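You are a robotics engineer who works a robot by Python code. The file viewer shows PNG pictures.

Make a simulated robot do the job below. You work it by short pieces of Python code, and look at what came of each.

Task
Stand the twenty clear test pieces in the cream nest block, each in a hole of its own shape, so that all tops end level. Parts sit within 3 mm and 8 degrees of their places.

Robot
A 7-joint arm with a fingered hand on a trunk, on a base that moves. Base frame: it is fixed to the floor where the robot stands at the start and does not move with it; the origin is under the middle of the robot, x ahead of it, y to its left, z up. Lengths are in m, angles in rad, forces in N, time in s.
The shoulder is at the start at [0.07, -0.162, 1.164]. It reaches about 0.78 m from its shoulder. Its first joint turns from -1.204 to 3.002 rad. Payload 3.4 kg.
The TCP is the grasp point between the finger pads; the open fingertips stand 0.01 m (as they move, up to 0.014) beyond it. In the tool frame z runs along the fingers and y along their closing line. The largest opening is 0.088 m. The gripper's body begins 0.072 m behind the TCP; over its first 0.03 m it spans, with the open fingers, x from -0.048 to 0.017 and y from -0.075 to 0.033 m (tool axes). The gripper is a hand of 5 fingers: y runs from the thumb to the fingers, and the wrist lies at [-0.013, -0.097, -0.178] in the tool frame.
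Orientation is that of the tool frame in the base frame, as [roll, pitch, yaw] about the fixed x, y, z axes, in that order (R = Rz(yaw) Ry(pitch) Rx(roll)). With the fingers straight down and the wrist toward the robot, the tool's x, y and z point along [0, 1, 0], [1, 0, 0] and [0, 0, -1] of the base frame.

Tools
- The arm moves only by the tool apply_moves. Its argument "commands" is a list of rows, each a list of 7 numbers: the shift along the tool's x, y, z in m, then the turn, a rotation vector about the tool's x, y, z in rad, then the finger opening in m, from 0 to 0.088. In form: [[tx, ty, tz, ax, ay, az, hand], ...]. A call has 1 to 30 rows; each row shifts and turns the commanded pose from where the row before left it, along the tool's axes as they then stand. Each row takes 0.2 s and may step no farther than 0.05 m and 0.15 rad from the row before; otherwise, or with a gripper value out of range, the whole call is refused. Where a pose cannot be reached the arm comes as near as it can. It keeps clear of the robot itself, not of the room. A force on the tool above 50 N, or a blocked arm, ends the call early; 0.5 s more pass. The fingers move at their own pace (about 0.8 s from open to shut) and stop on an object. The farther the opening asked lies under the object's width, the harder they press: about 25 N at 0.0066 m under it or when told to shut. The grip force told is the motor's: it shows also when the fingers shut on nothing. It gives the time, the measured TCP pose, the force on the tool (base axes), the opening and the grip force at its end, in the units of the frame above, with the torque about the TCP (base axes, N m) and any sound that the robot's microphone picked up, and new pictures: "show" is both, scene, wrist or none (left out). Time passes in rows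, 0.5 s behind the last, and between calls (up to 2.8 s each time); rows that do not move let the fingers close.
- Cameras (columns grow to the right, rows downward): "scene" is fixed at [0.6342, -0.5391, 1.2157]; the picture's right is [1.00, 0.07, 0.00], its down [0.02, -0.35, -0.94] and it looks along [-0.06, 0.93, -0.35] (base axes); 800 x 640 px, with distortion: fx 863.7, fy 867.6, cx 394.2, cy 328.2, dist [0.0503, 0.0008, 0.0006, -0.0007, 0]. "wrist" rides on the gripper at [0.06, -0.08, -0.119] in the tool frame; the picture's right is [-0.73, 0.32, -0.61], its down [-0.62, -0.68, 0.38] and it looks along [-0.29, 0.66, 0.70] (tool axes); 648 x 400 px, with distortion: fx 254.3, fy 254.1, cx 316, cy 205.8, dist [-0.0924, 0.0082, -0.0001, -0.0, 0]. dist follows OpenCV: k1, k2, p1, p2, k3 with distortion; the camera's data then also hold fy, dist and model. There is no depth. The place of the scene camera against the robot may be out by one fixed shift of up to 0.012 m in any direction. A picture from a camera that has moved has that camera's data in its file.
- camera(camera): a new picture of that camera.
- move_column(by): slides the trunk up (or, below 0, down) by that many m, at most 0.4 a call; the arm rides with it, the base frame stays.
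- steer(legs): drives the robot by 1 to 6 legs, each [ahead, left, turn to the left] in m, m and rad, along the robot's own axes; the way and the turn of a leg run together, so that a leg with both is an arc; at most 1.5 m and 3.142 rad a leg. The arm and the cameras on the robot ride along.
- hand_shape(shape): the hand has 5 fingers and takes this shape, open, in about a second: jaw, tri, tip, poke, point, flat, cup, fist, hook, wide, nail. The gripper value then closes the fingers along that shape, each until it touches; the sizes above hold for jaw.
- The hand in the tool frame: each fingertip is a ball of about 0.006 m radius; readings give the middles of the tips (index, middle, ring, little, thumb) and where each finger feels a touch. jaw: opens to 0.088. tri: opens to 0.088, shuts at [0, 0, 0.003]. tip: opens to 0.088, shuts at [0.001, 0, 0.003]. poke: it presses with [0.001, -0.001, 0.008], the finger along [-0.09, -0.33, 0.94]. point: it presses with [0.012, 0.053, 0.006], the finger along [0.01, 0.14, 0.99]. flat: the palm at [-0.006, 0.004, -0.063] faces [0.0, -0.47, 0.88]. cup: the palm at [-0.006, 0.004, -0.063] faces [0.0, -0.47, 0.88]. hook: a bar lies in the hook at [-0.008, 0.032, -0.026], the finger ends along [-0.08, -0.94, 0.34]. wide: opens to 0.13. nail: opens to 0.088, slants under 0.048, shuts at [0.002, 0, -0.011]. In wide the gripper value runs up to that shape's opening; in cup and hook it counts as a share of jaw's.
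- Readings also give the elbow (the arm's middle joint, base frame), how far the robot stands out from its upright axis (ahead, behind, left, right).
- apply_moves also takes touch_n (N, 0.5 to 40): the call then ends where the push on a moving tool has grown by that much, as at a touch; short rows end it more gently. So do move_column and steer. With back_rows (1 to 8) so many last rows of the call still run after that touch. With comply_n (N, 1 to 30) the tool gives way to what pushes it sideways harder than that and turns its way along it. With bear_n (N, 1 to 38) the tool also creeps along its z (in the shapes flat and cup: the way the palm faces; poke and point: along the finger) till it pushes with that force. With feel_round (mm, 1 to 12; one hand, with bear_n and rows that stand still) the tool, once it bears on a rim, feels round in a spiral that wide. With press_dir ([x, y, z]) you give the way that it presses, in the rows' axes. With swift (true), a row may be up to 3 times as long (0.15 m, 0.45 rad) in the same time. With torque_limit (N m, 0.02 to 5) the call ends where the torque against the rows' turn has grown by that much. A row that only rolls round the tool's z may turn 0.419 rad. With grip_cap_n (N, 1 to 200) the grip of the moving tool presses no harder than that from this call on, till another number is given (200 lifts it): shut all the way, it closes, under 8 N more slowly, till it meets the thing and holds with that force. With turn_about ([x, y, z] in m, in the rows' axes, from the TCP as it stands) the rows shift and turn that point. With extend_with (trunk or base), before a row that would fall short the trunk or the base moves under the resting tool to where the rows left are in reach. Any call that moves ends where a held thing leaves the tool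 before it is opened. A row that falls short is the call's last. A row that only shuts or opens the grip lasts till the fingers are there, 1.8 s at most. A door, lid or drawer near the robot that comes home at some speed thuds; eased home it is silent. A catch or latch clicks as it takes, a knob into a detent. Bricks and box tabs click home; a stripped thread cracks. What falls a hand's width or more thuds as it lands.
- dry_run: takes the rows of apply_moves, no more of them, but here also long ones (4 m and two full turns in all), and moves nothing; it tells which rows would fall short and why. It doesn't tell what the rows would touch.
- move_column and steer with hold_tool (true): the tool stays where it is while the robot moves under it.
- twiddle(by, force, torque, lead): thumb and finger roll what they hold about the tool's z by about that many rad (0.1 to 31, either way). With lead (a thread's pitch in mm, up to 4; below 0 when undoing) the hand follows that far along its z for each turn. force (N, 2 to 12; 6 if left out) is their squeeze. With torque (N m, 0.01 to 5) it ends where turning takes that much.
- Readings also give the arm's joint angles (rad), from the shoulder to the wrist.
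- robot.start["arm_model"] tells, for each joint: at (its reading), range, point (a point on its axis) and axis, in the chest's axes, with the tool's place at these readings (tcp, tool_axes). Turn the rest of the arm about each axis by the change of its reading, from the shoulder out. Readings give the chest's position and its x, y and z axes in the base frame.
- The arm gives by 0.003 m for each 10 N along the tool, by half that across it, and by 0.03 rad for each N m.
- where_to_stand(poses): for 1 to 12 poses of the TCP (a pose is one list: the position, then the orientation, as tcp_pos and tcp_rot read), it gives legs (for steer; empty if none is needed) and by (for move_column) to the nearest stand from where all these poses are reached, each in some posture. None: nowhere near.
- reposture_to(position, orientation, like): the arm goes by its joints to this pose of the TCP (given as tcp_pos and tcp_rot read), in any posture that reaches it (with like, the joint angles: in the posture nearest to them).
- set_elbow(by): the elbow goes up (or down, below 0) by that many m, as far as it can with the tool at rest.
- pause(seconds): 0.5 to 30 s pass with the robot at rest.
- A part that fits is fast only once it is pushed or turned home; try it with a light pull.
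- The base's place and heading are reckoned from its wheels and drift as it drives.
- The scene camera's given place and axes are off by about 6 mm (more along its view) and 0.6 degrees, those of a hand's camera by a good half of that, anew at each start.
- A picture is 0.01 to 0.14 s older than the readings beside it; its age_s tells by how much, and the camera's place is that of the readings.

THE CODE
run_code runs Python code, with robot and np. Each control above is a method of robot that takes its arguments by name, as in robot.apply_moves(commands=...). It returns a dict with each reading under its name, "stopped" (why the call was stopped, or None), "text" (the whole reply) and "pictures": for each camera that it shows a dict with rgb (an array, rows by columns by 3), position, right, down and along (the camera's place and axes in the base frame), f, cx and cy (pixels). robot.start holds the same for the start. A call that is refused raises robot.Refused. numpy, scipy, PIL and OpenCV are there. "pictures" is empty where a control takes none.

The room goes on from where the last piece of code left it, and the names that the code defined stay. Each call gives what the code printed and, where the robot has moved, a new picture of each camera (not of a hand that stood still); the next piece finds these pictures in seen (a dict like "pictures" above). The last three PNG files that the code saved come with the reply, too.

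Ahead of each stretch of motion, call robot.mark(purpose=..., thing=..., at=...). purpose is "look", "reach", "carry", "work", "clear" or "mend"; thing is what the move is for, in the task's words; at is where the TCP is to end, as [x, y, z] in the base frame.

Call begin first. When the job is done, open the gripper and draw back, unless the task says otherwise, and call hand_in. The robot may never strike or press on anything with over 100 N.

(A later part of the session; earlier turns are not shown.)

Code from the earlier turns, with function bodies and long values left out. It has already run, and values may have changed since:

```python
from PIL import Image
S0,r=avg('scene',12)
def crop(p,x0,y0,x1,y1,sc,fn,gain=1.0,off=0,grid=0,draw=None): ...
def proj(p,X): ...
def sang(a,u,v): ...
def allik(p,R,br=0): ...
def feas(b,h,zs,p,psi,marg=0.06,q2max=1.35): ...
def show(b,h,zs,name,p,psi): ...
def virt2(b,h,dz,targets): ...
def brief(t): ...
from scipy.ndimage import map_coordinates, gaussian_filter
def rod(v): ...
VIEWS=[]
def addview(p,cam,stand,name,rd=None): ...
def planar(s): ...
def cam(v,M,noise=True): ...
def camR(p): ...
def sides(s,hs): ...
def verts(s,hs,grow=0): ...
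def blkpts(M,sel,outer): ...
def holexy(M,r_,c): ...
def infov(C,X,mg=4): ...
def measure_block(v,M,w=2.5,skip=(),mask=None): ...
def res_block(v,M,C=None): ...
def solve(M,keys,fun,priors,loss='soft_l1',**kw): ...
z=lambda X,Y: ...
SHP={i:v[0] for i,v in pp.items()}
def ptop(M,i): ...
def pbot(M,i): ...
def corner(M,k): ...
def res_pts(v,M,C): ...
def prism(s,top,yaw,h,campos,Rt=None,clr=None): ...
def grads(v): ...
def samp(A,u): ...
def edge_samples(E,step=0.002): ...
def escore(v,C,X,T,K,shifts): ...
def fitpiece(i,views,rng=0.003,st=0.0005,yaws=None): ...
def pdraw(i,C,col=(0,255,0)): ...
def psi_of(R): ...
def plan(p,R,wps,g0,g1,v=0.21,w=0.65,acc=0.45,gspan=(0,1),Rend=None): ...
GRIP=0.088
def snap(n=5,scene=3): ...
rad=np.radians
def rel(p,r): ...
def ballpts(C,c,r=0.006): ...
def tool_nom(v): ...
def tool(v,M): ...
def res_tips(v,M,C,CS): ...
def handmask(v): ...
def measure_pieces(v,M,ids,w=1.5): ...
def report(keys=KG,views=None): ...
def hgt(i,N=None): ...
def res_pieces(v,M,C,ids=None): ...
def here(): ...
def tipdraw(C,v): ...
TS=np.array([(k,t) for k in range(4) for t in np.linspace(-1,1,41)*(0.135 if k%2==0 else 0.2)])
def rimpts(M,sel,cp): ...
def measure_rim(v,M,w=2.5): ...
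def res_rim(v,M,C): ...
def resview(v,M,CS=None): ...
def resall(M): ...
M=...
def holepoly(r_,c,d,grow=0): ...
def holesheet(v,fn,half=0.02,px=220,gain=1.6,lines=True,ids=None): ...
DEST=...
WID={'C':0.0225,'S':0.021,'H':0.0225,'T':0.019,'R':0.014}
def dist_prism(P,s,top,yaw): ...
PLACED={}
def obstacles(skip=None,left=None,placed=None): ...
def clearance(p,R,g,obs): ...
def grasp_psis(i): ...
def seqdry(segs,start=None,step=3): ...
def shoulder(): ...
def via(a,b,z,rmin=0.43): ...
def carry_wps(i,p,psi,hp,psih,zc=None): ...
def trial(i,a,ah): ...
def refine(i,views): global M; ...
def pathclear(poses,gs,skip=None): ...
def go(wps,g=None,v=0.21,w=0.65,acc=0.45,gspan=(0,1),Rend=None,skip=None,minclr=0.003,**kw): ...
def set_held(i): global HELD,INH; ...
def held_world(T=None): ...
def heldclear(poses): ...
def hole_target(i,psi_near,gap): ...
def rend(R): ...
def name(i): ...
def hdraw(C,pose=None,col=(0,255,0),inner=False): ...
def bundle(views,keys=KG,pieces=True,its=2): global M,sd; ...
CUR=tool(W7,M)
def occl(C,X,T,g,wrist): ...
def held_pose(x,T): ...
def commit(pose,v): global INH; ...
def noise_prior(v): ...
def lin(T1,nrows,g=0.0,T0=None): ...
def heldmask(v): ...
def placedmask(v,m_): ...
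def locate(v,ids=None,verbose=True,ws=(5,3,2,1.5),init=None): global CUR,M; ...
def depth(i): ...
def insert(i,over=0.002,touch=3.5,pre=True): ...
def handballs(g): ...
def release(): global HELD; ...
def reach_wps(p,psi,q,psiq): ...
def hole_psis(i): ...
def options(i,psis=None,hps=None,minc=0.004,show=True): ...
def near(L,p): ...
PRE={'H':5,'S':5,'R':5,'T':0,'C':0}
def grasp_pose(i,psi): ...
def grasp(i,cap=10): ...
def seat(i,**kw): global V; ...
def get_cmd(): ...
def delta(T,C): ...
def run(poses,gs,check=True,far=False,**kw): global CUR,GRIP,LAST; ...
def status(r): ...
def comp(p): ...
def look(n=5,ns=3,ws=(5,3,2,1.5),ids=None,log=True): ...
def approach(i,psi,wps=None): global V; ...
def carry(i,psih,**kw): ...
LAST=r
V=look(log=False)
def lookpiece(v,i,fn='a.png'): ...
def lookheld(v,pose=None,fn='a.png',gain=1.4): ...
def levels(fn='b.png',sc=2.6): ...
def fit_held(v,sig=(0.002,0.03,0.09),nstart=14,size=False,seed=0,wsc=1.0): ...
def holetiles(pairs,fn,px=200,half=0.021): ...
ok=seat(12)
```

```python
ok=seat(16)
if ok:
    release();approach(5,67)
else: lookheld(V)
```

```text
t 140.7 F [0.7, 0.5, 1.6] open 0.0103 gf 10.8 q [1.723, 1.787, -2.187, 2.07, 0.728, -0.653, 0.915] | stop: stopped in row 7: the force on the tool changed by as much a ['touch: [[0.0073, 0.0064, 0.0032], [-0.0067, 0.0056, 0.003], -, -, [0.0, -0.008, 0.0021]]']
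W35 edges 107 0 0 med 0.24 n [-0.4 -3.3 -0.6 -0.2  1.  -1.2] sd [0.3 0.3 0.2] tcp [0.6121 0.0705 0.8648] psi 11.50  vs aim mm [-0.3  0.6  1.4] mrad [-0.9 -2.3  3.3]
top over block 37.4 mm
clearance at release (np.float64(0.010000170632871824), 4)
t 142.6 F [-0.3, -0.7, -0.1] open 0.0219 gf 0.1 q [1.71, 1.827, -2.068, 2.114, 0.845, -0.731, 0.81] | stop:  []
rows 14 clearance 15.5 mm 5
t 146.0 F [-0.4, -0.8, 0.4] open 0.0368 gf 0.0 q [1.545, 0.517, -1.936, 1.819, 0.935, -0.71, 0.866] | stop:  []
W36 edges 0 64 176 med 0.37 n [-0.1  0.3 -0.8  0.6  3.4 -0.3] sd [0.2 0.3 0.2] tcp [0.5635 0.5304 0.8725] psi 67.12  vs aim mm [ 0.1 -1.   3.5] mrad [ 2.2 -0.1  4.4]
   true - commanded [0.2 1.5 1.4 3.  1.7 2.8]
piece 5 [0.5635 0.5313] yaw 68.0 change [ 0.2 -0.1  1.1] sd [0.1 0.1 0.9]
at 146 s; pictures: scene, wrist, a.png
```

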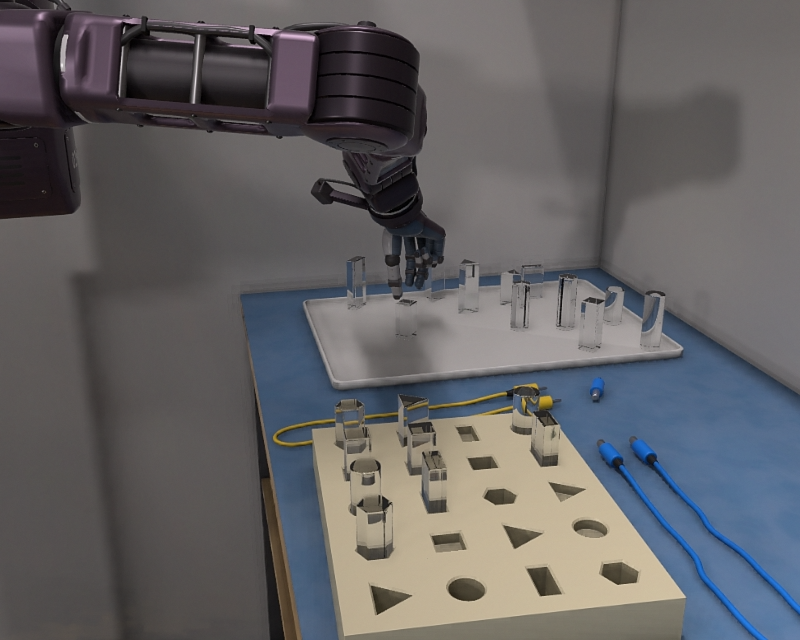

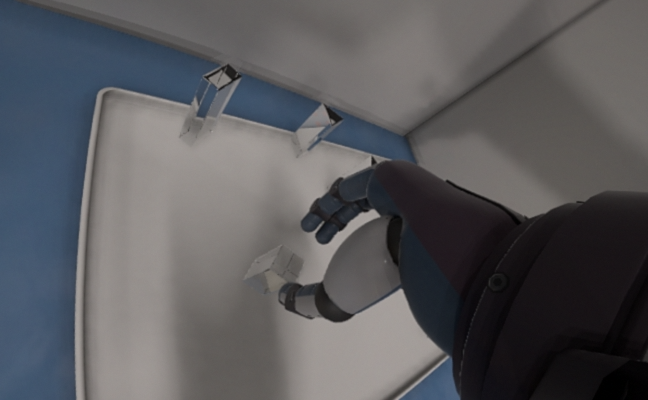

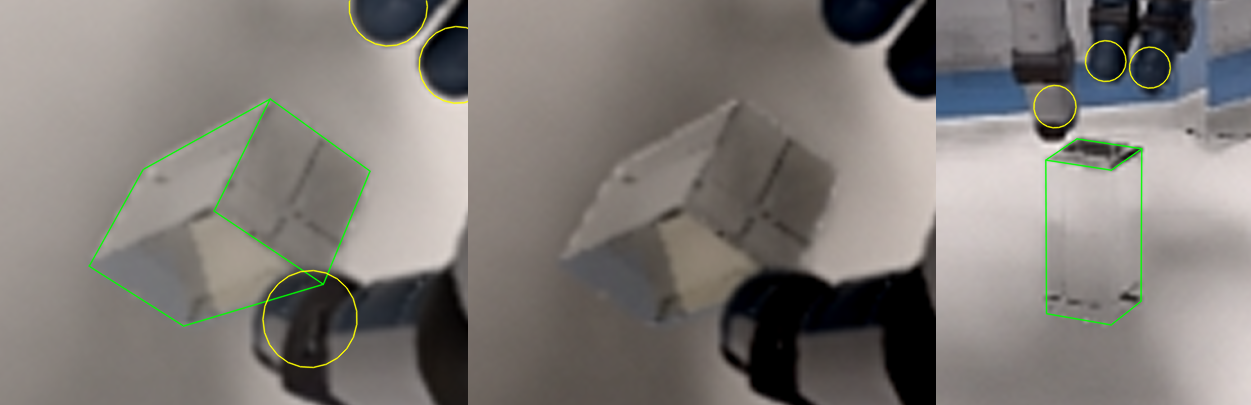

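```python
grasp(5);carry(5,13)
```

```text
clear (1, None) own 7.0
t 149.9 F [-0.3, 0.2, 0.4] open 0.0168 gf 9.5 q [1.477, 0.489, -1.967, 1.751, 0.866, -0.648, 0.88] | stop:  ['touch: [[0.0071, 0.01, 0.0026], [-0.0063, 0.0096, 0.003], -, -, [0.0004, -0.0114, 0.0016]]']
rows 18 clear hand 18.7 piece 12.5 6 16
t 154.7 F [-0.3, 0.0, -1.0] open 0.0167 gf 9.9 q [1.822, 1.869, -2.11, 1.911, 1.154, -0.7, 0.391] | stop:  ['touch: [[0.0073, 0.0101, 0.0029], [-0.0072, 0.0104, 0.0032], -, -, [-0.0005, -0.0102, 0.0025]]']
W37 edges 141 0 0 med 0.24 n [ 0.4 -5.4 -1.5  0.5  1.  -1.4] sd [0.2 0.3 0.2] tcp [0.6255 0.0167 0.8807] psi 13.13  vs aim mm [ 0.1  0.7 -3.4] mrad [-0.3 -1.  -2.9]
   true - commanded [ 0.9 -3.5 -3.3 -0.3 -1.  -3.9]
  fit -850.2 shift [-0.1  0.4  3.6] turn [-0.3  1.  -3.5]  foot [-0.5  1.   9.2]
  fit -849.9 shift [-0.1  0.4  3.7] turn [-0.2  0.9 -3.3]  foot [-0.5  1.   9.3]
  fit -691.6 shift [ 0.9 -1.1  0.7] turn [ 0.7  0.4 -7. ]  foot [0.8 0.  6.2]
in hand [  0.4   0.2 -13.1] tilt in hand deg [0. 1.] | foot - hole mm [-0.5  1.   9.2] tilt deg [0.9 0.3] yaw err -3.7
at 155 s; pictures: scene, wrist, a.png
```

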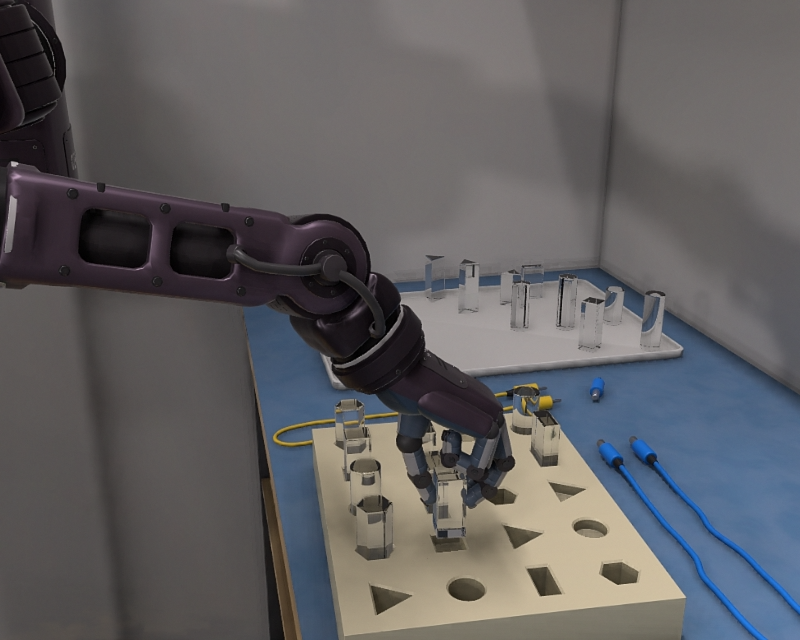

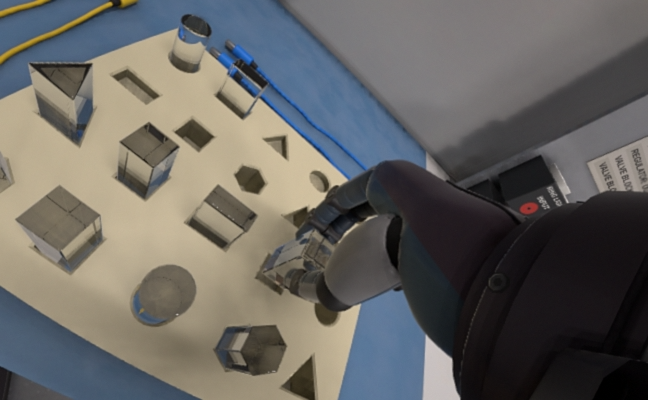

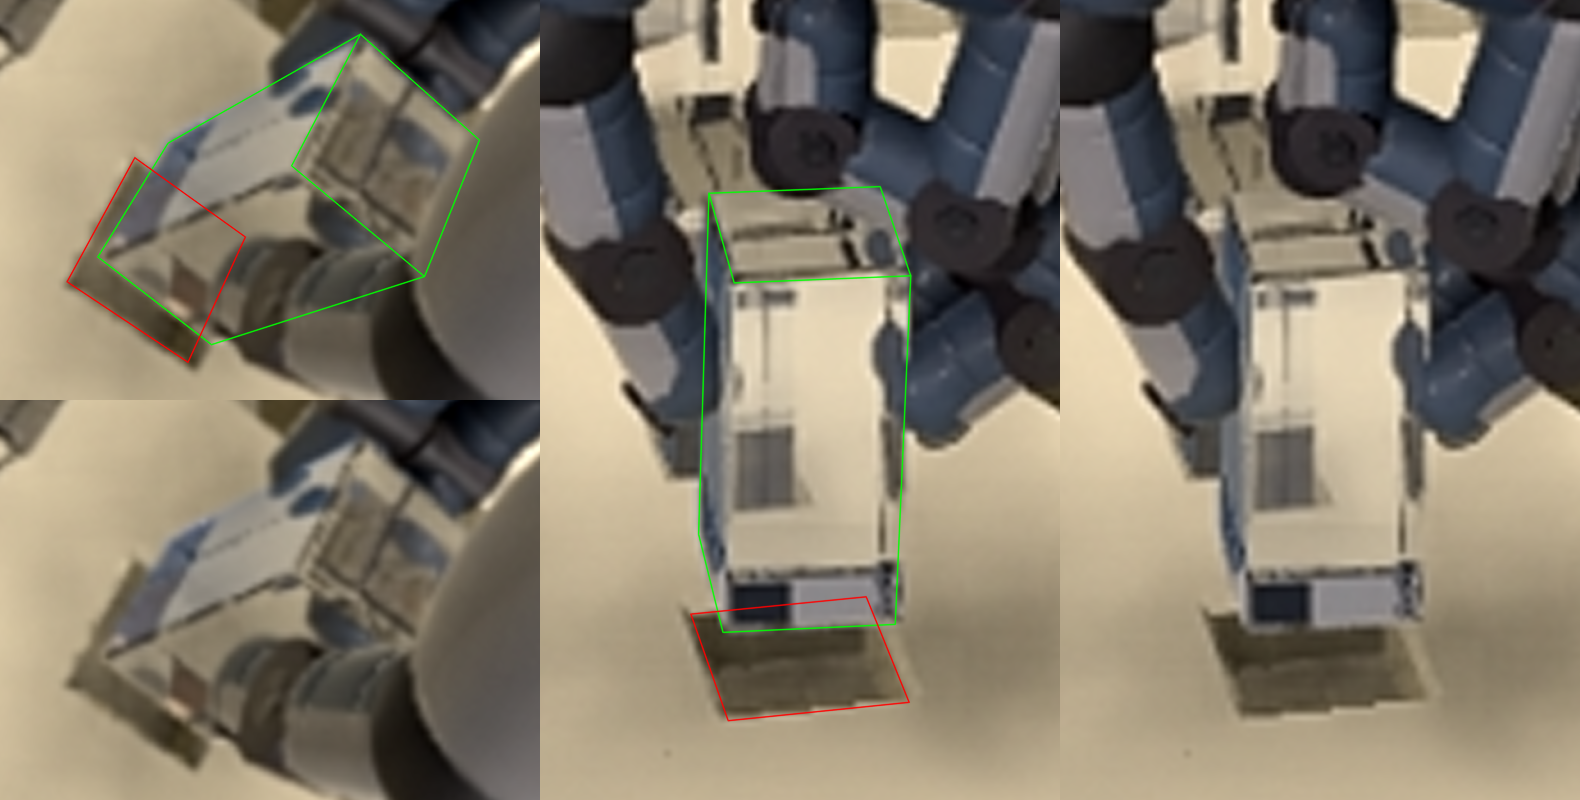

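```python
fit_held.__defaults__=((0.0022,0.03,0.09),26,False,0,1.0)
ok=seat(5)
if ok:
    release();options(10,psis=[-13.5],hps=[13.3]);approach(10,-13.5)
else: lookheld(V)
```

```text
t 156.1 F [-1.0, 1.4, 1.0] open 0.0167 gf 10.1 q [1.792, 1.852, -2.164, 1.861, 1.208, -0.579, 0.284] | stop:  ['touch: [[0.0069, 0.0106, 0.0023], [-0.0075, 0.0092, 0.0029], -, -, [-0.0001, -0.0117, 0.0021]]']
W38 edges 119 0 0 med 0.27 n [ 0.1 -4.3 -0.9  0.3 -0.3 -1.1] sd [0.2 0.3 0.2] tcp [0.6254 0.0148 0.8617] psi 16.95  vs aim mm [-0.1 -0.8  2. ] mrad [-1.4 -1.2  2.9]
   true - commanded [ 1.1 -4.3 -0.7 -2.  -1.9 -0.8]
top over block 38.0 mm
clearance at release (np.float64(0.00640180768610628), 6)
t 158.0 F [-0.3, 0.1, -0.3] open 0.0277 gf 0.1 q [1.84, 1.888, -2.093, 1.895, 1.255, -0.696, 0.234] | stop:  []
10 psi -14 -> 13 c30/33 ok
rows 17 clearance 14.3 mm 10
t 162.4 F [0.1, -0.3, -0.4] open 0.0339 gf 0.0 q [1.506, -0.239, -1.911, 0.738, 1.112, -1.381, 1.759] | stop:  []
W39 edges 0 45 307 med 0.53 n [ 1.1  3.9 -0.7  0.7  0.6 -5.3] sd [0.2 0.2 0.3] tcp [0.6461 0.6411 0.8956] psi -14.12  vs aim mm [0.1 1.8 2.5] mrad [-1.1 -1.5 -6.7]
   true - commanded [ 0.6  4.5  1.5 -1.1  2.7 -4.9]
piece 10 [0.6443 0.6391] yaw 106.4 change [-0.   0.4  0.1] sd [0.1 0.2 0.6]
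at 162 s; pictures: scene, wrist, a.png
```

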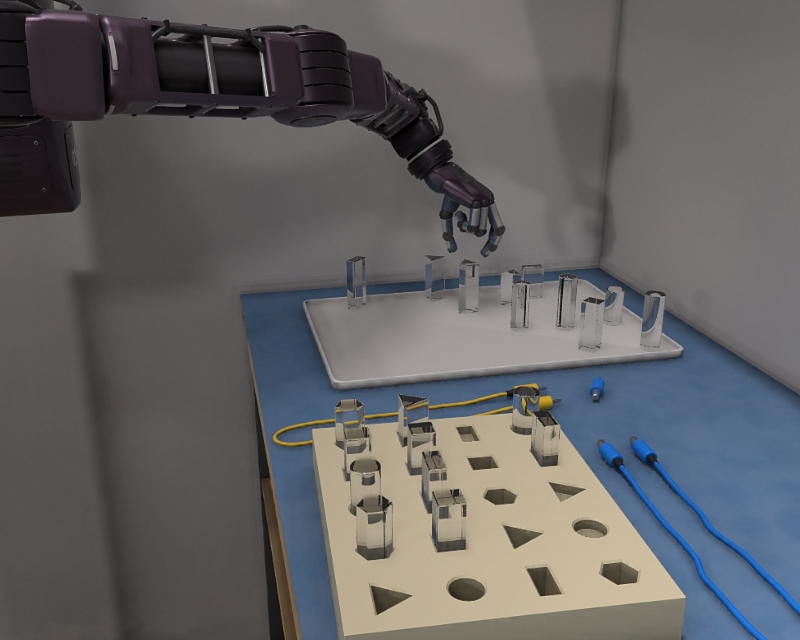

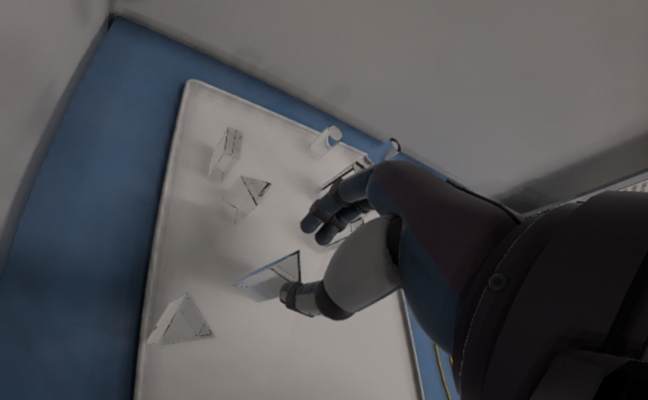

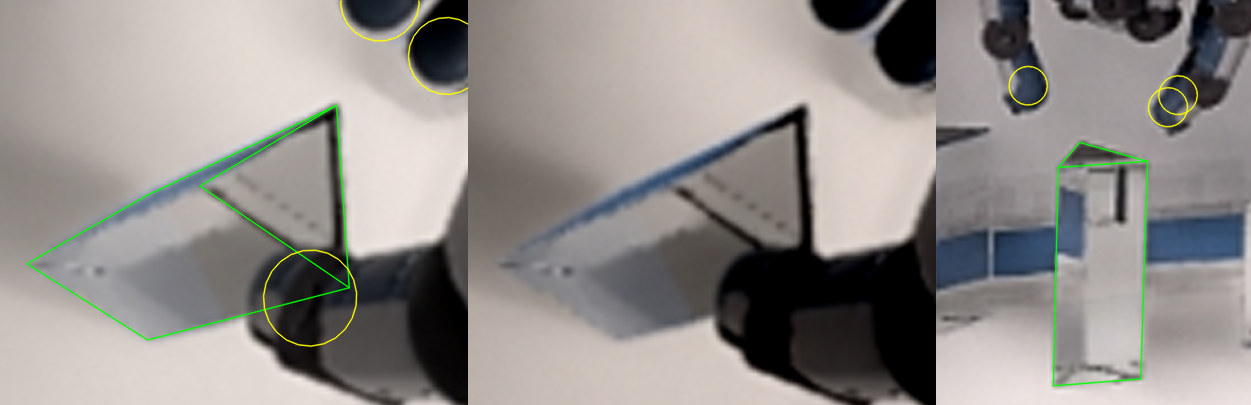

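```python
def grasp(i,cap=10,extra=0):
    T=grasp_pose(i,psi_of(CUR[1]));A=(T[0]+[0,0,0.012],T[1]);poses=lin(A,2)+[(T[0]+[0,0,0.003],T[1]),T,T];g=GRIP
    c=pathclear(poses,g,i);c2=min(clearance(p,R,g,[(i,SHP[i],ptop(M,i),M['p%d'%i][2])])[0] for p,R in poses);print('clear',c,'own %.1f'%(c2*1e3))
    if c[0]<0.002 or c2<0.001: raise RuntimeError('too close')
    r=run(poses+[T]*(1+extra),[g]*4+[g-0.005]+[0.0]*(1+extra),grip_cap_n=cap);set_held(i)
    tl=[l for l in r['text'].split('\n') if l.startswith('touch')]
    if not 0.004<r['opening']<WID[SHP[i]]+0.004 or not tl or tl[0].count('[')<4: raise RuntimeError('grip?')
grasp(10,cap=8,extra=1);carry(10,13.3,grip_cap_n=7)
```

```text
clear (np.float64(0.02978072798986798), 8) own 4.7
t 165.1 F [-0.9, 0.5, -0.3] open 0.0111 gf 7.2 q [1.428, -0.253, -1.892, 0.682, 1.038, -1.344, 1.747] | stop:  ['touch: [[0.0046, 0.0035, 0.0042], [-0.0029, 0.0104, 0.0033], -, -, [-0.0006, -0.0129, 0.003]]']
rows 22 clear hand 40.0 piece 11.5 8 6
t 170.0 F [-0.4, -0.1, -0.9] open 0.0108 gf 5.3 q [2.059, 2.14, -2.03, 1.874, 1.344, -0.967, -0.051] | stop:  ['touch: [[0.0054, 0.0048, 0.0046], [-0.0037, 0.0087, 0.0041], -, -, [0.001, -0.0108, 0.0024]]']
W40 edges 195 0 0 med 0.25 n [-0.3 -6.7 -0.3 -1.2 -0.1 -1.1] sd [0.2 0.4 0.4] tcp [ 0.5842 -0.0517  0.9078] psi 13.35  vs aim mm [-0.8 -1.7 -0.5] mrad [ 0.2 -1.4  1. ]
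   true - commanded [-0.1 -6.2 -2.4 -0.5 -2.6 -0.7]
  fit -1187.8 shift [-0.1 -0.7  2.3] turn [2.2 0.4 3.4]  foot [-1.2 -0.1 10.8]
  fit -1166.4 shift [-0.5  0.4  2.3] turn [ 0.9 -0.1  3.2]  foot [-1.1 -0.4 10.8]
  fit -1152.9 shift [-0.2  0.6  1.4] turn [2.1 0.3 3.2]  foot [-1.3  1.  10. ]
in hand [ -2.1  -1.7 -11.8] tilt in hand deg [-2.2 -0.1] | foot - hole mm [-1.2 -0.1 10.8] tilt deg [ 0.3 -2.2] yaw err 3.5
at 170 s; pictures: scene, wrist, a.png
```

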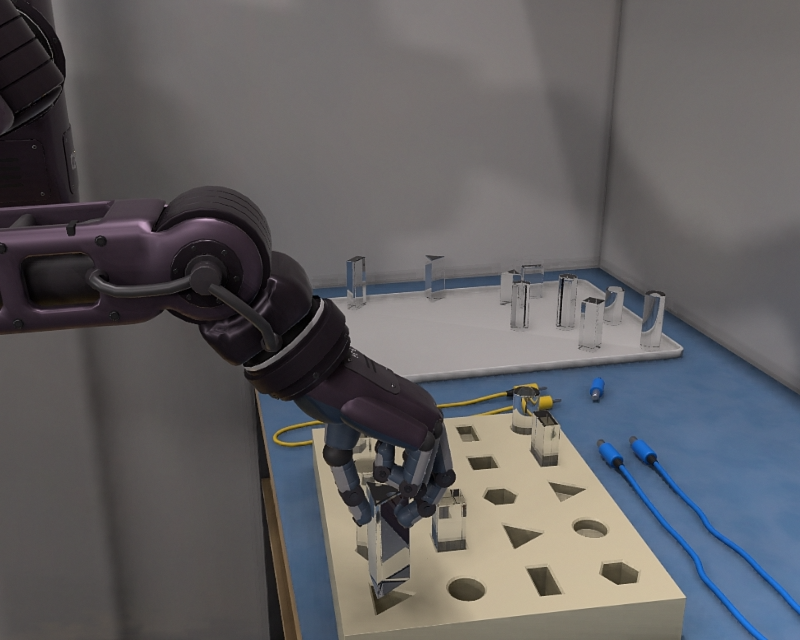

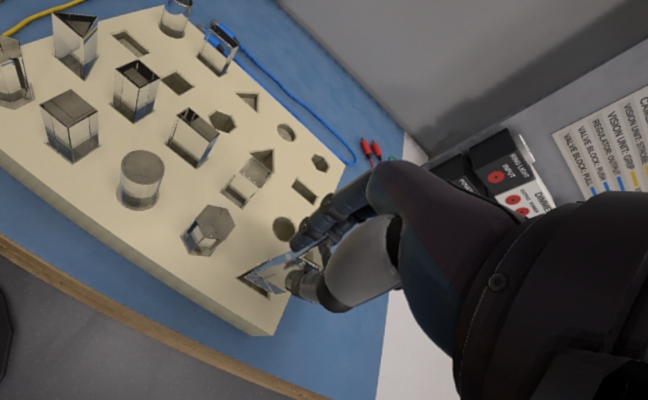

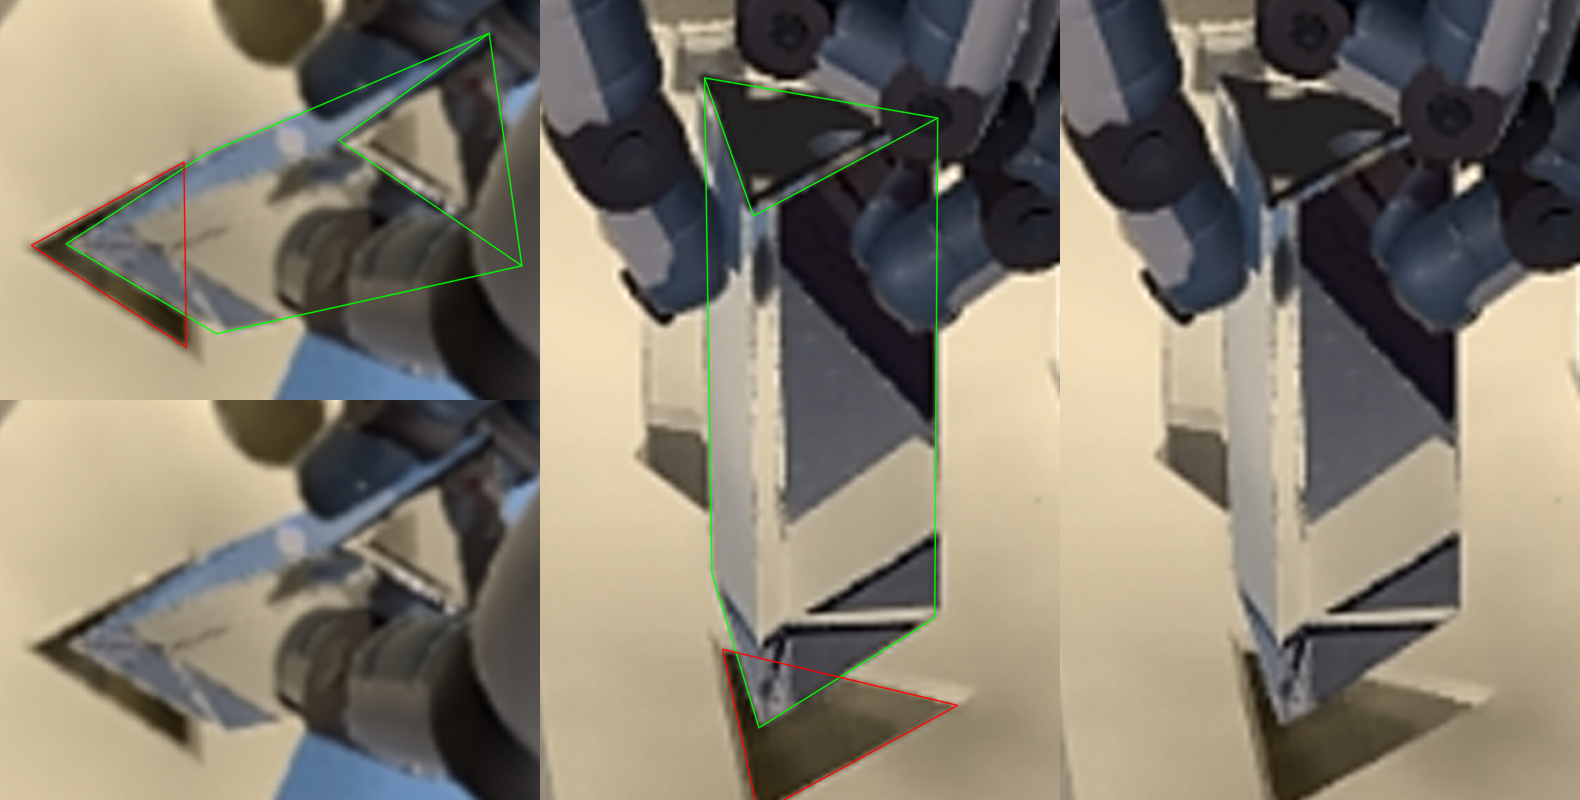

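```python
ok=seat(10,touch=3)
if ok:
    release();options(8,psis=[22.5],hps=[13.3]);approach(8,22.5)
else: lookheld(V)
```

```text
t 172.8 F [1.6, -1.3, 1.5] open 0.007 gf 6.6 q [2.077, 2.14, -2.194, 1.881, 1.161, -0.841, 0.096] | stop:  ['touch: [[0.0066, 0.0055, 0.0043], [-0.0039, 0.009, 0.0096], -, -, [0.0006, -0.0096, 0.0021]]']
W41 edges 137 0 0 med 0.30 n [-0.9 -6.8 -1.2  2.4  1.1 -6.8] sd [0.2 0.4 0.4] tcp [ 0.5836 -0.0491  0.8636] psi 9.55  vs aim mm [-1.6  0.2  2.5] mrad [-0.3  0.2 -5.6]
   true - commanded [-1.2 -6.3  0.4 -0.9 -2.5 -6.3]
top over block 38.6 mm
clearance at release (np.float64(0.032538396884611416), 6)
t 175.4 F [-0.4, -0.5, 0.0] open 0.0262 gf 0.1 q [2.04, 2.129, -2.094, 1.913, 1.203, -0.909, 0.101] | stop:  []
8 psi 22 -> 13 c99/10 ok
rows 20 clearance 14.3 mm 8
t 180.5 F [0.6, 0.2, 0.5] open 0.0334 gf 0.0 q [1.421, -0.15, -1.737, 0.997, 0.873, -1.169, 1.367] | stop:  []
W42 edges 0 5 56 med 0.38 n [ 1.2  4.7 -2.6  2.6 -1.3 -2.6] sd [0.4 0.6 0.9] tcp [0.5966 0.6945 0.882 ] psi 22.76  vs aim mm [ 0.1  2.1 -3.1] mrad [ 2.1 -3.2  1. ]
   true - commanded [ 0.4  6.1 -2.   0.9 -0.4 -2.3]
piece 8 [0.5955 0.6911] yaw 21.5 change [-0.1  0.2 -1.2] sd [0.1 0.2 0.7]
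at 180 s; pictures: scene, wrist, a.png
```

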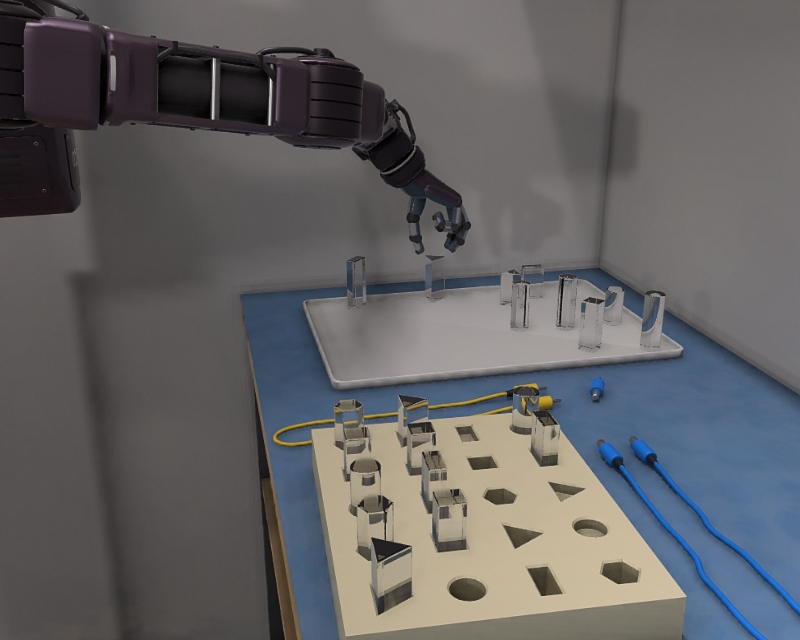

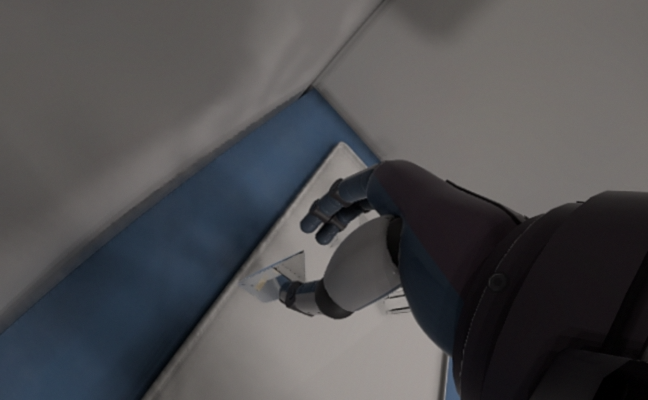

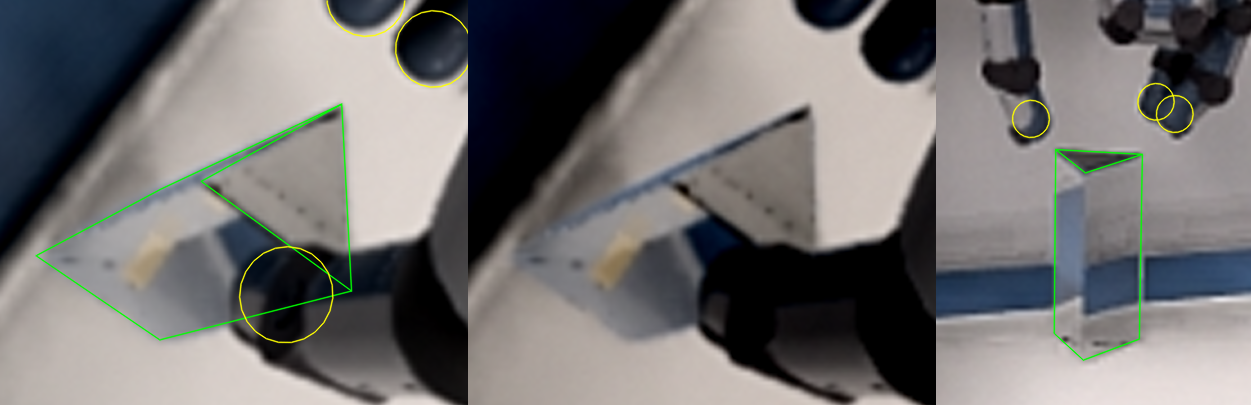

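```python
def measure_rim(v,M,w=2.5):
    C=cam(v,M);sel=np.arange(len(TS));X,N,T,ins=rimpts(M,sel,C['position']);u=proj(C,X);tg=proj(C,X+T*1e-3)-u
    nn=np.c_[-tg[:,1],tg[:,0]]/np.linalg.norm(tg,axis=1)[:,None];nn*=-np.sign(((proj(C,X+N*1e-3)-u)*nn).sum(1))[:,None]
    ok=infov(C,X,w+3)&(ins>-0.05);u=np.nan_to_num(np.clip(u,-1e4,1e4));nn=np.nan_to_num(nn)
    if 'mask' in v: ok&=~v['mask'][np.clip(u[:,1].astype(int),0,399),np.clip(u[:,0].astype(int),0,647)]
    ts=np.arange(-w-1.5,w+1.51,0.25);P=u[:,None,:]+ts[None,:,None]*nn[:,None,:]
    I=map_coordinates(v['rgb'][...,0],[P[...,1],P[...,0]],order=3,mode='nearest');g=np.gradient(gaussian_filter(I,(0,1.5)),axis=1)*4
    k=g[:,6:-6].argmax(1)+6;ar=np.arange(len(k));gm=g[ar,k];den=g[ar,k-1]-2*gm+g[ar,k+1];t=ts[k]+0.25*np.clip(0.5*(g[ar,k-1]-g[ar,k+1])/np.minimum(den,-1e-6),-1,1)
    ob=u+t[:,None]*nn;br=ob-2.5*nn;col=np.stack([map_coordinates(v['rgb'][...,j],[br[:,1],br[:,0]],order=1,mode='nearest') for j in range(3)],1)
    ok&=(gm>7)&(k>6)&(k<len(ts)-7)&(col[:,2]>col[:,0]*1.25)&(col[:,2]>20)
    v['re']=(sel[ok],ob[ok],nn[ok]);return int(ok.sum())
locate(V,init=M['n_'+V['name']],ws=(2.5,1.5));refine(8,[V,S0]);S_=levels('a.png')
```

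```text
W42 edges 0 5 58 med 0.38 n [ 1.1  4.8 -2.7  2.2 -1.6 -3.2] sd [0.4 0.6 0.9] tcp [0.5965 0.6945 0.882 ] psi 22.72  vs aim mm [-0.1  2.  -3.1] mrad [ 1.7 -3.5  0.5]
piece 8 [0.5954 0.6911] yaw 21.0 change [-0.   0.  -0.5] sd [0.1 0.2 0.7]
at 180 s; pictures: a.png
```

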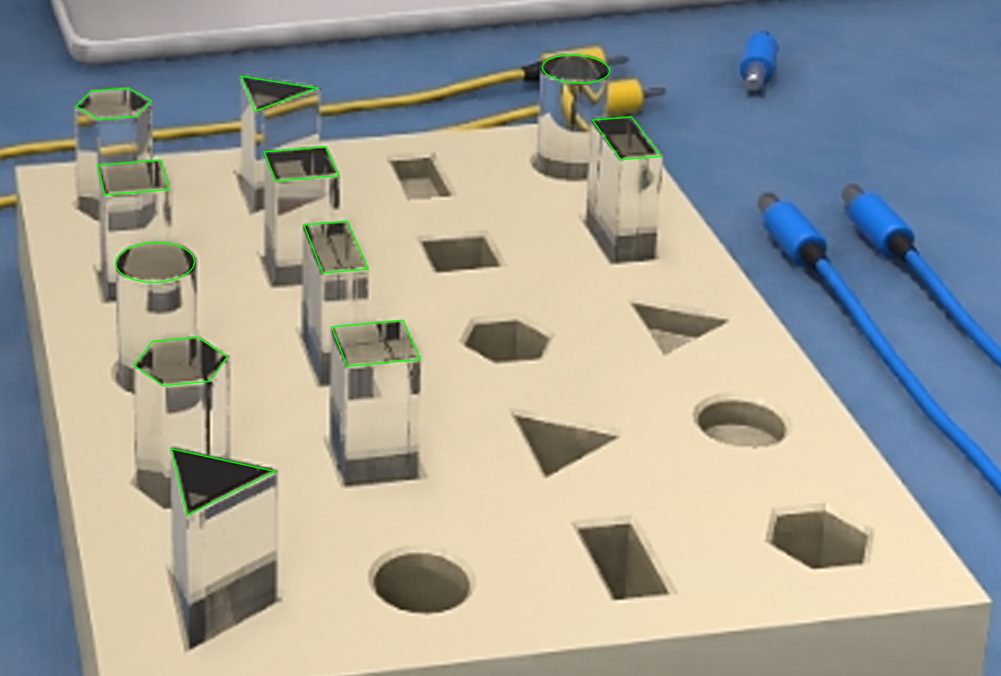

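```python
def update_block(s):
    global M
    s.update(cam='scene',stand=0,name='Sx',R0=S0['R0'],p0=S0['p0'],gray=s['rgb']@np.array([.45,.45,.1],np.float32));old=M['blk'].copy()
    for w in (3,2):
        nb=measure_block(s,M,w,skip=[DEST[i][0]*4+DEST[i][1] for i in PLACED],mask=placedmask(s,np.zeros((640,800),bool)))
        M,s_,o=solve(M,['blk'],lambda N:res_block(s,N)/0.4,{'blk':(old,np.array([.003,.003,.02,1e-6]))},loss='cauchy')
    print('block',nb,'edges, change mm/mrad',np.round((M['blk']-old)*1e3,2),'med %.2f'%np.median(np.abs(res_block(s,M))))
s0=dict(S0);keep=M['blk'].copy();update_block(s0);M['blk']=keep   # the same fit on the start picture, for reference
update_block(S_)
grasp(8,cap=6,extra=1);carry(8,11,grip_cap_n=5.5)
```

```text
block 248 edges, change mm/mrad [-0.02 -0.02  0.32 -0.  ] med 0.11
block 248 edges, change mm/mrad [-0.   -0.04  5.83 -0.  ] med 0.11
clear (1, None) own 4.7
t 183.0 F [-0.3, -0.8, 0.2] open 0.0109 gf 5.1 q [1.346, -0.164, -1.707, 0.949, 0.798, -1.164, 1.374] | stop:  ['touch: [[0.0045, 0.0042, 0.004], [-0.0034, 0.0118, 0.0041], -, -, [-0.0005, -0.012, 0.0033]]']
rows 21 clear hand 31.5 piece 26.6 5 12
t 188.6 F [0.0, 0.3, 0.7] open 0.01 gf 3.7 q [1.398, 1.67, -1.691, 1.747, 1.3, -0.661, 0.382] | stop:  ['touch: [[0.004, 0.0059, 0.0034], [-0.0041, 0.012, 0.0031], -, -, [-0.0005, -0.0089, 0.003]]']
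W43 edges 122 0 0 med 0.39 n [ 1.7 -4.9  0.5 -0.4  1.9 -0.5] sd [0.4 0.4 0.2] tcp [0.6827 0.0327 0.903 ] psi 13.73  vs aim mm [1.3 2.4 2.8] mrad [2.7 2.9 1.7]
   true - commanded [ 2.1 -1.6  0.8  0.9  1.5 -0.5]
  fit -1021.5 shift [ 1.1 -0.1 -1.1] turn [-1.9  1.   4.7]  foot [ 1.4  0.7 10.7]
  fit -1020.1 shift [ 0.9 -0.5 -1. ] turn [-0.8  0.9  3.2]  foot [ 1.2  1.2 10.8]
  fit -1014.7 shift [ 0.9 -0.6 -0.8] turn [-0.5  1.1  4.3]  foot [ 1.   1.4 11. ]
in hand [-1.  -0.1 -8.4] tilt in hand deg [1.7 1.4] | foot - hole mm [ 1.4  0.7 10.7] tilt deg [1.1 1.8] yaw err 4.8
at 189 s; pictures: scene, wrist, a.png
```

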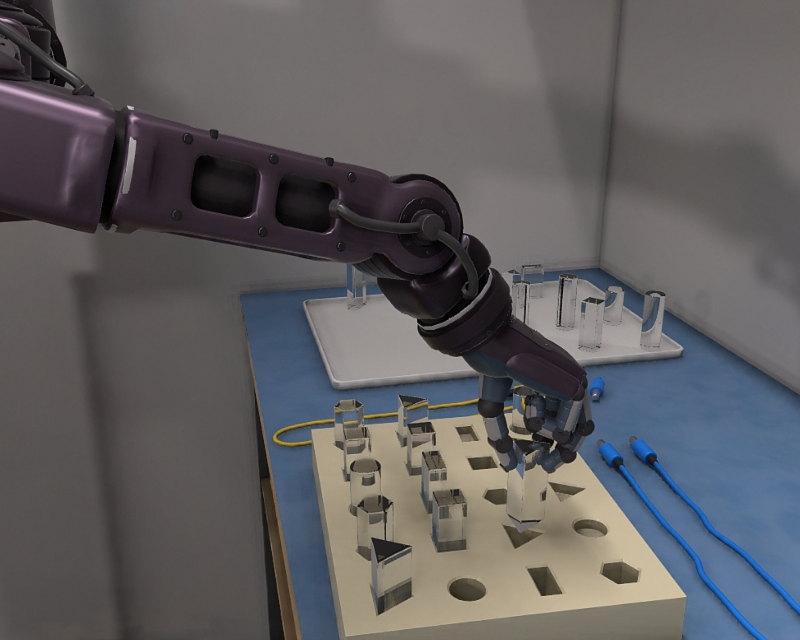

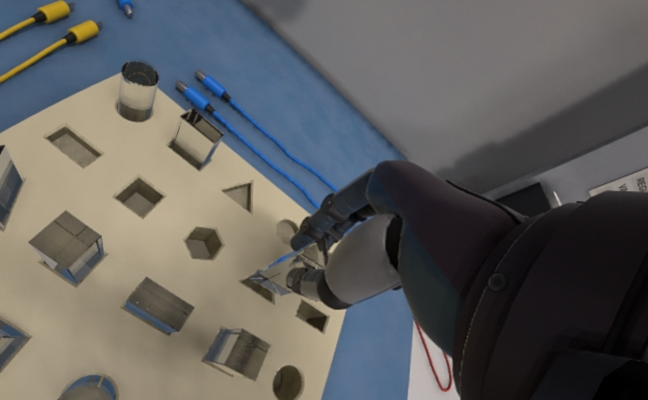

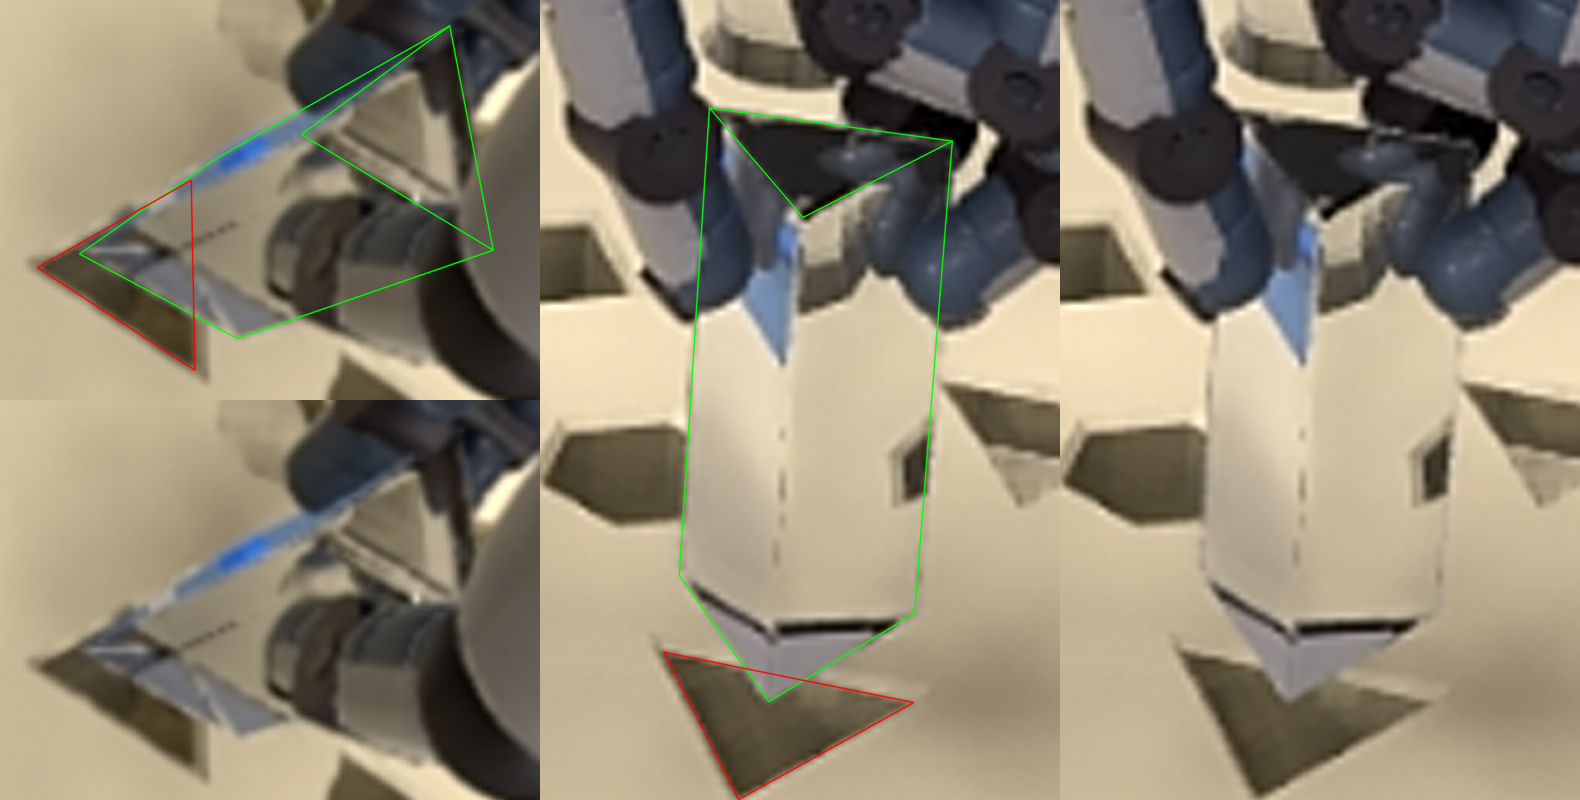

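```python
POSE=held_pose(np.r_[-0.0001,-0.0003,0.0001,rad(0.8),0,rad(-0.8)],tool(V,M));commit(POSE,V)
ok=seat(8,touch=2.8)
if ok:
    release();options(1);options(14,hps=[-12,48])
else: lookheld(V)
```

```text
in hand [-1.5 -0.3 -8.5] tilt in hand deg [0.9 1.2] | foot - hole mm [ 1.3  1.1 10.8] tilt deg [1.1 1. ] yaw err 4.0
t 191.3 F [-0.1, -0.2, 1.1] open 0.0087 gf 4.6 q [1.328, 1.649, -1.761, 1.738, 1.124, -0.529, 0.607] | stop: stopped in row 10: the force on the tool changed by as much  ['touch: [[0.005, 0.0061, 0.0041], [-0.0043, 0.012, 0.0036], -, -, [0.0018, -0.0081, 0.0024]]']
W44 edges 119 0 0 med 0.29 n [ 2.  -4.8 -1.2 -0.8  0.4 -1.6] sd [0.3 0.2 0.1] tcp [0.6795 0.0292 0.8666] psi 9.84  vs aim mm [-0.9 -1.5  2.1] mrad [-1.2 -0.3  2. ]
top over block 38.1 mm
clearance at release (np.float64(0.009777617349080801), 5)
t 193.3 F [-0.2, 1.1, 0.1] open 0.0267 gf 0.0 q [1.356, 1.688, -1.689, 1.777, 1.194, -0.621, 0.538] | stop:  []
1 psi -23 c1000 reach: (row 6: joint 2, 6 at its end ; short by 0.02 m and 0.017 rad; no clear posture reaches the last pose from here; it does  at [0.485 0.648 0.893] psi -23
1 psi 157 -> 14 c99/36 ok
14 psi -65 c32 reach: (row 5: joint 3, 6 at its end ; short by 0.078 m and 0.157 rad; no clear posture reaches the last pose from here; it does at [0.715 0.571 0.885] psi -65
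14 psi -5 -> -12 c8/36 ok
14 psi -5 -> 48 c8/58 ok
14 psi 55 -> -12 c17/36 ok
14 psi 55 -> 48 c17/58 ok
14 psi 115 c21 reach: (row 5: the arm is stretched; short by 0.039 m and 0.105 rad; no clear posture reaches the last pose from here; it does with the base 0.1 m  at [0.715 0.559 0.893] psi 113
14 psi 175 c11 reach: (row 6: joint 5, 6 at its end ; short by 0.025 m and 0.122 rad; no clear posture reaches the last pose from here; i at [0.71  0.432 0.905] psi 137
at 193 s; pictures: scene, wrist
```

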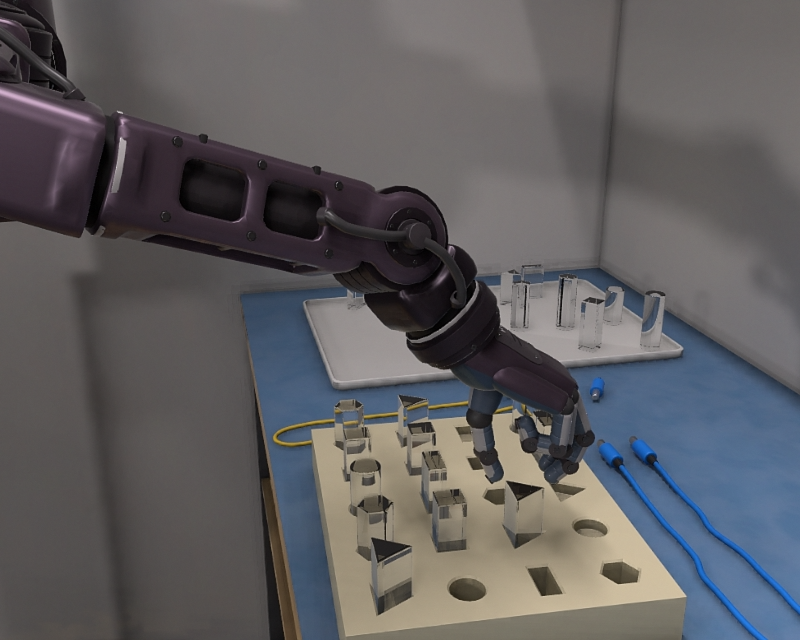

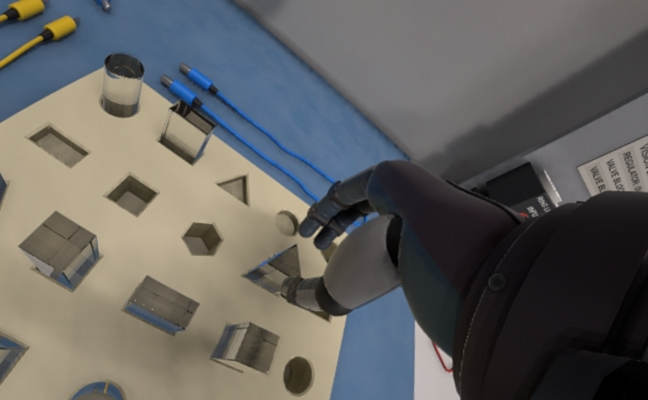

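```python
_approach=approach
def approach(i,psi,**kw):
    _approach(i,psi,**kw);update_block(V['scene'])
approach(1,157);print(LAST['elbow'])
```

```text
rows 22 clearance 15.5 mm 1
t 199.0 F [0.1, -0.5, -0.6] open 0.028 gf 0.0 q [1.401, -0.108, -1.607, 0.808, 2.108, -1.37, -1.52] | stop:  []
W45 edges 0 33 48 med 0.21 n [ 1.   1.1  3.   3.9  0.4 -2.8] sd [0.5 0.8 0.8] tcp [0.4867 0.646  0.8978] psi 156.65  vs aim mm [ 1.9 -2.3  4.6] mrad [ 2.9 -3.3 -5.2]
   true - commanded [ 1.9  1.5  3.6  3.5  0.8 -4.7]
piece 1 [0.4846 0.6484] yaw 158.3 change [-0.1  0.2  1.3] sd [0.1 0.2 0.7]
block 223 edges, change mm/mrad [ 0.   -0.02  0.09 -0.  ] med 0.12
[0.4852, 0.3729, 1.1099]
at 199 s; pictures: scene, wrist, a.png
```

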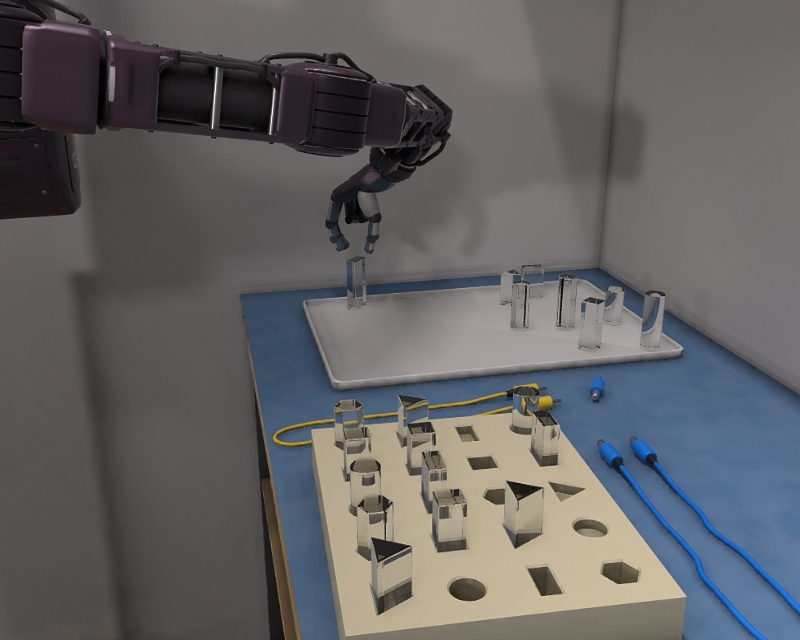

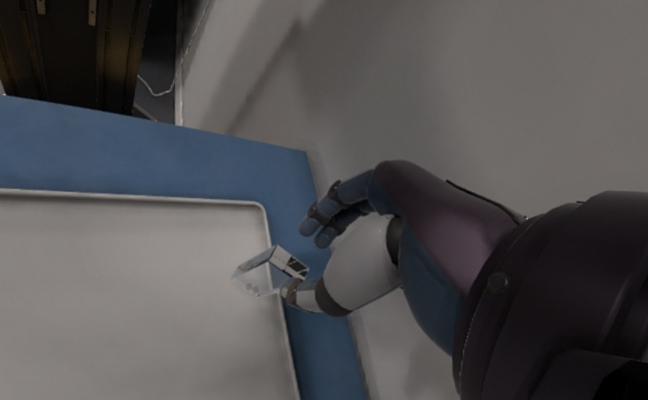

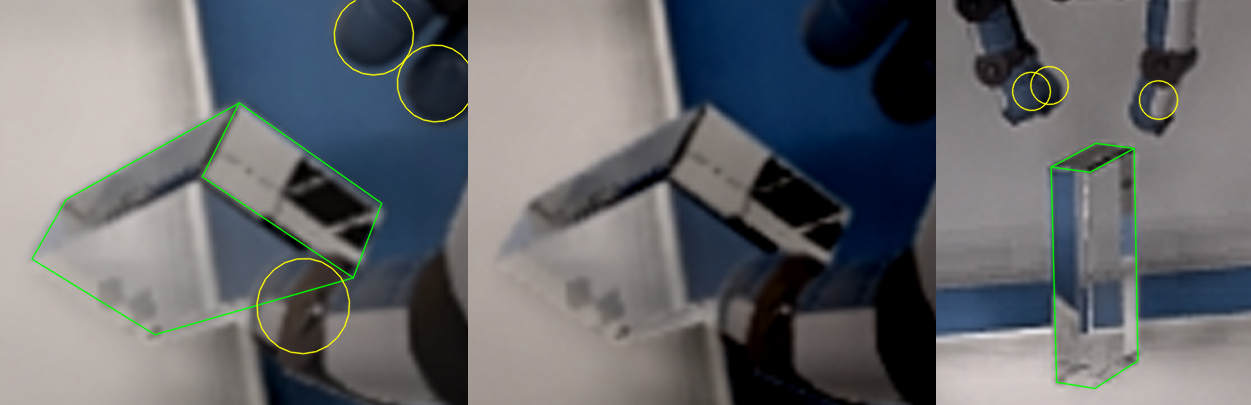

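```python
def tipcheck(v,fn,ks=(0,1,4)):
    C=cam(S0,M);t,R=tool(v,M);u=proj(C,t)[0]
    return crop(v['scene'],u[0]-32,u[1]-22,u[0]+32,u[1]+16,11,fn,2.2,0,5,tipdraw(C,v))
VN={v['name']:v for v in VIEWS}
Image.fromarray(np.vstack([np.hstack([tipcheck(VN[a],None)[:417,:703] for a in ('W45','W39')]),np.hstack([tipcheck(VN[a],None)[:417,:703] for a in ('W30','W18')])])).save('a.png')
```

```text
at 199 s; pictures: a.png
```

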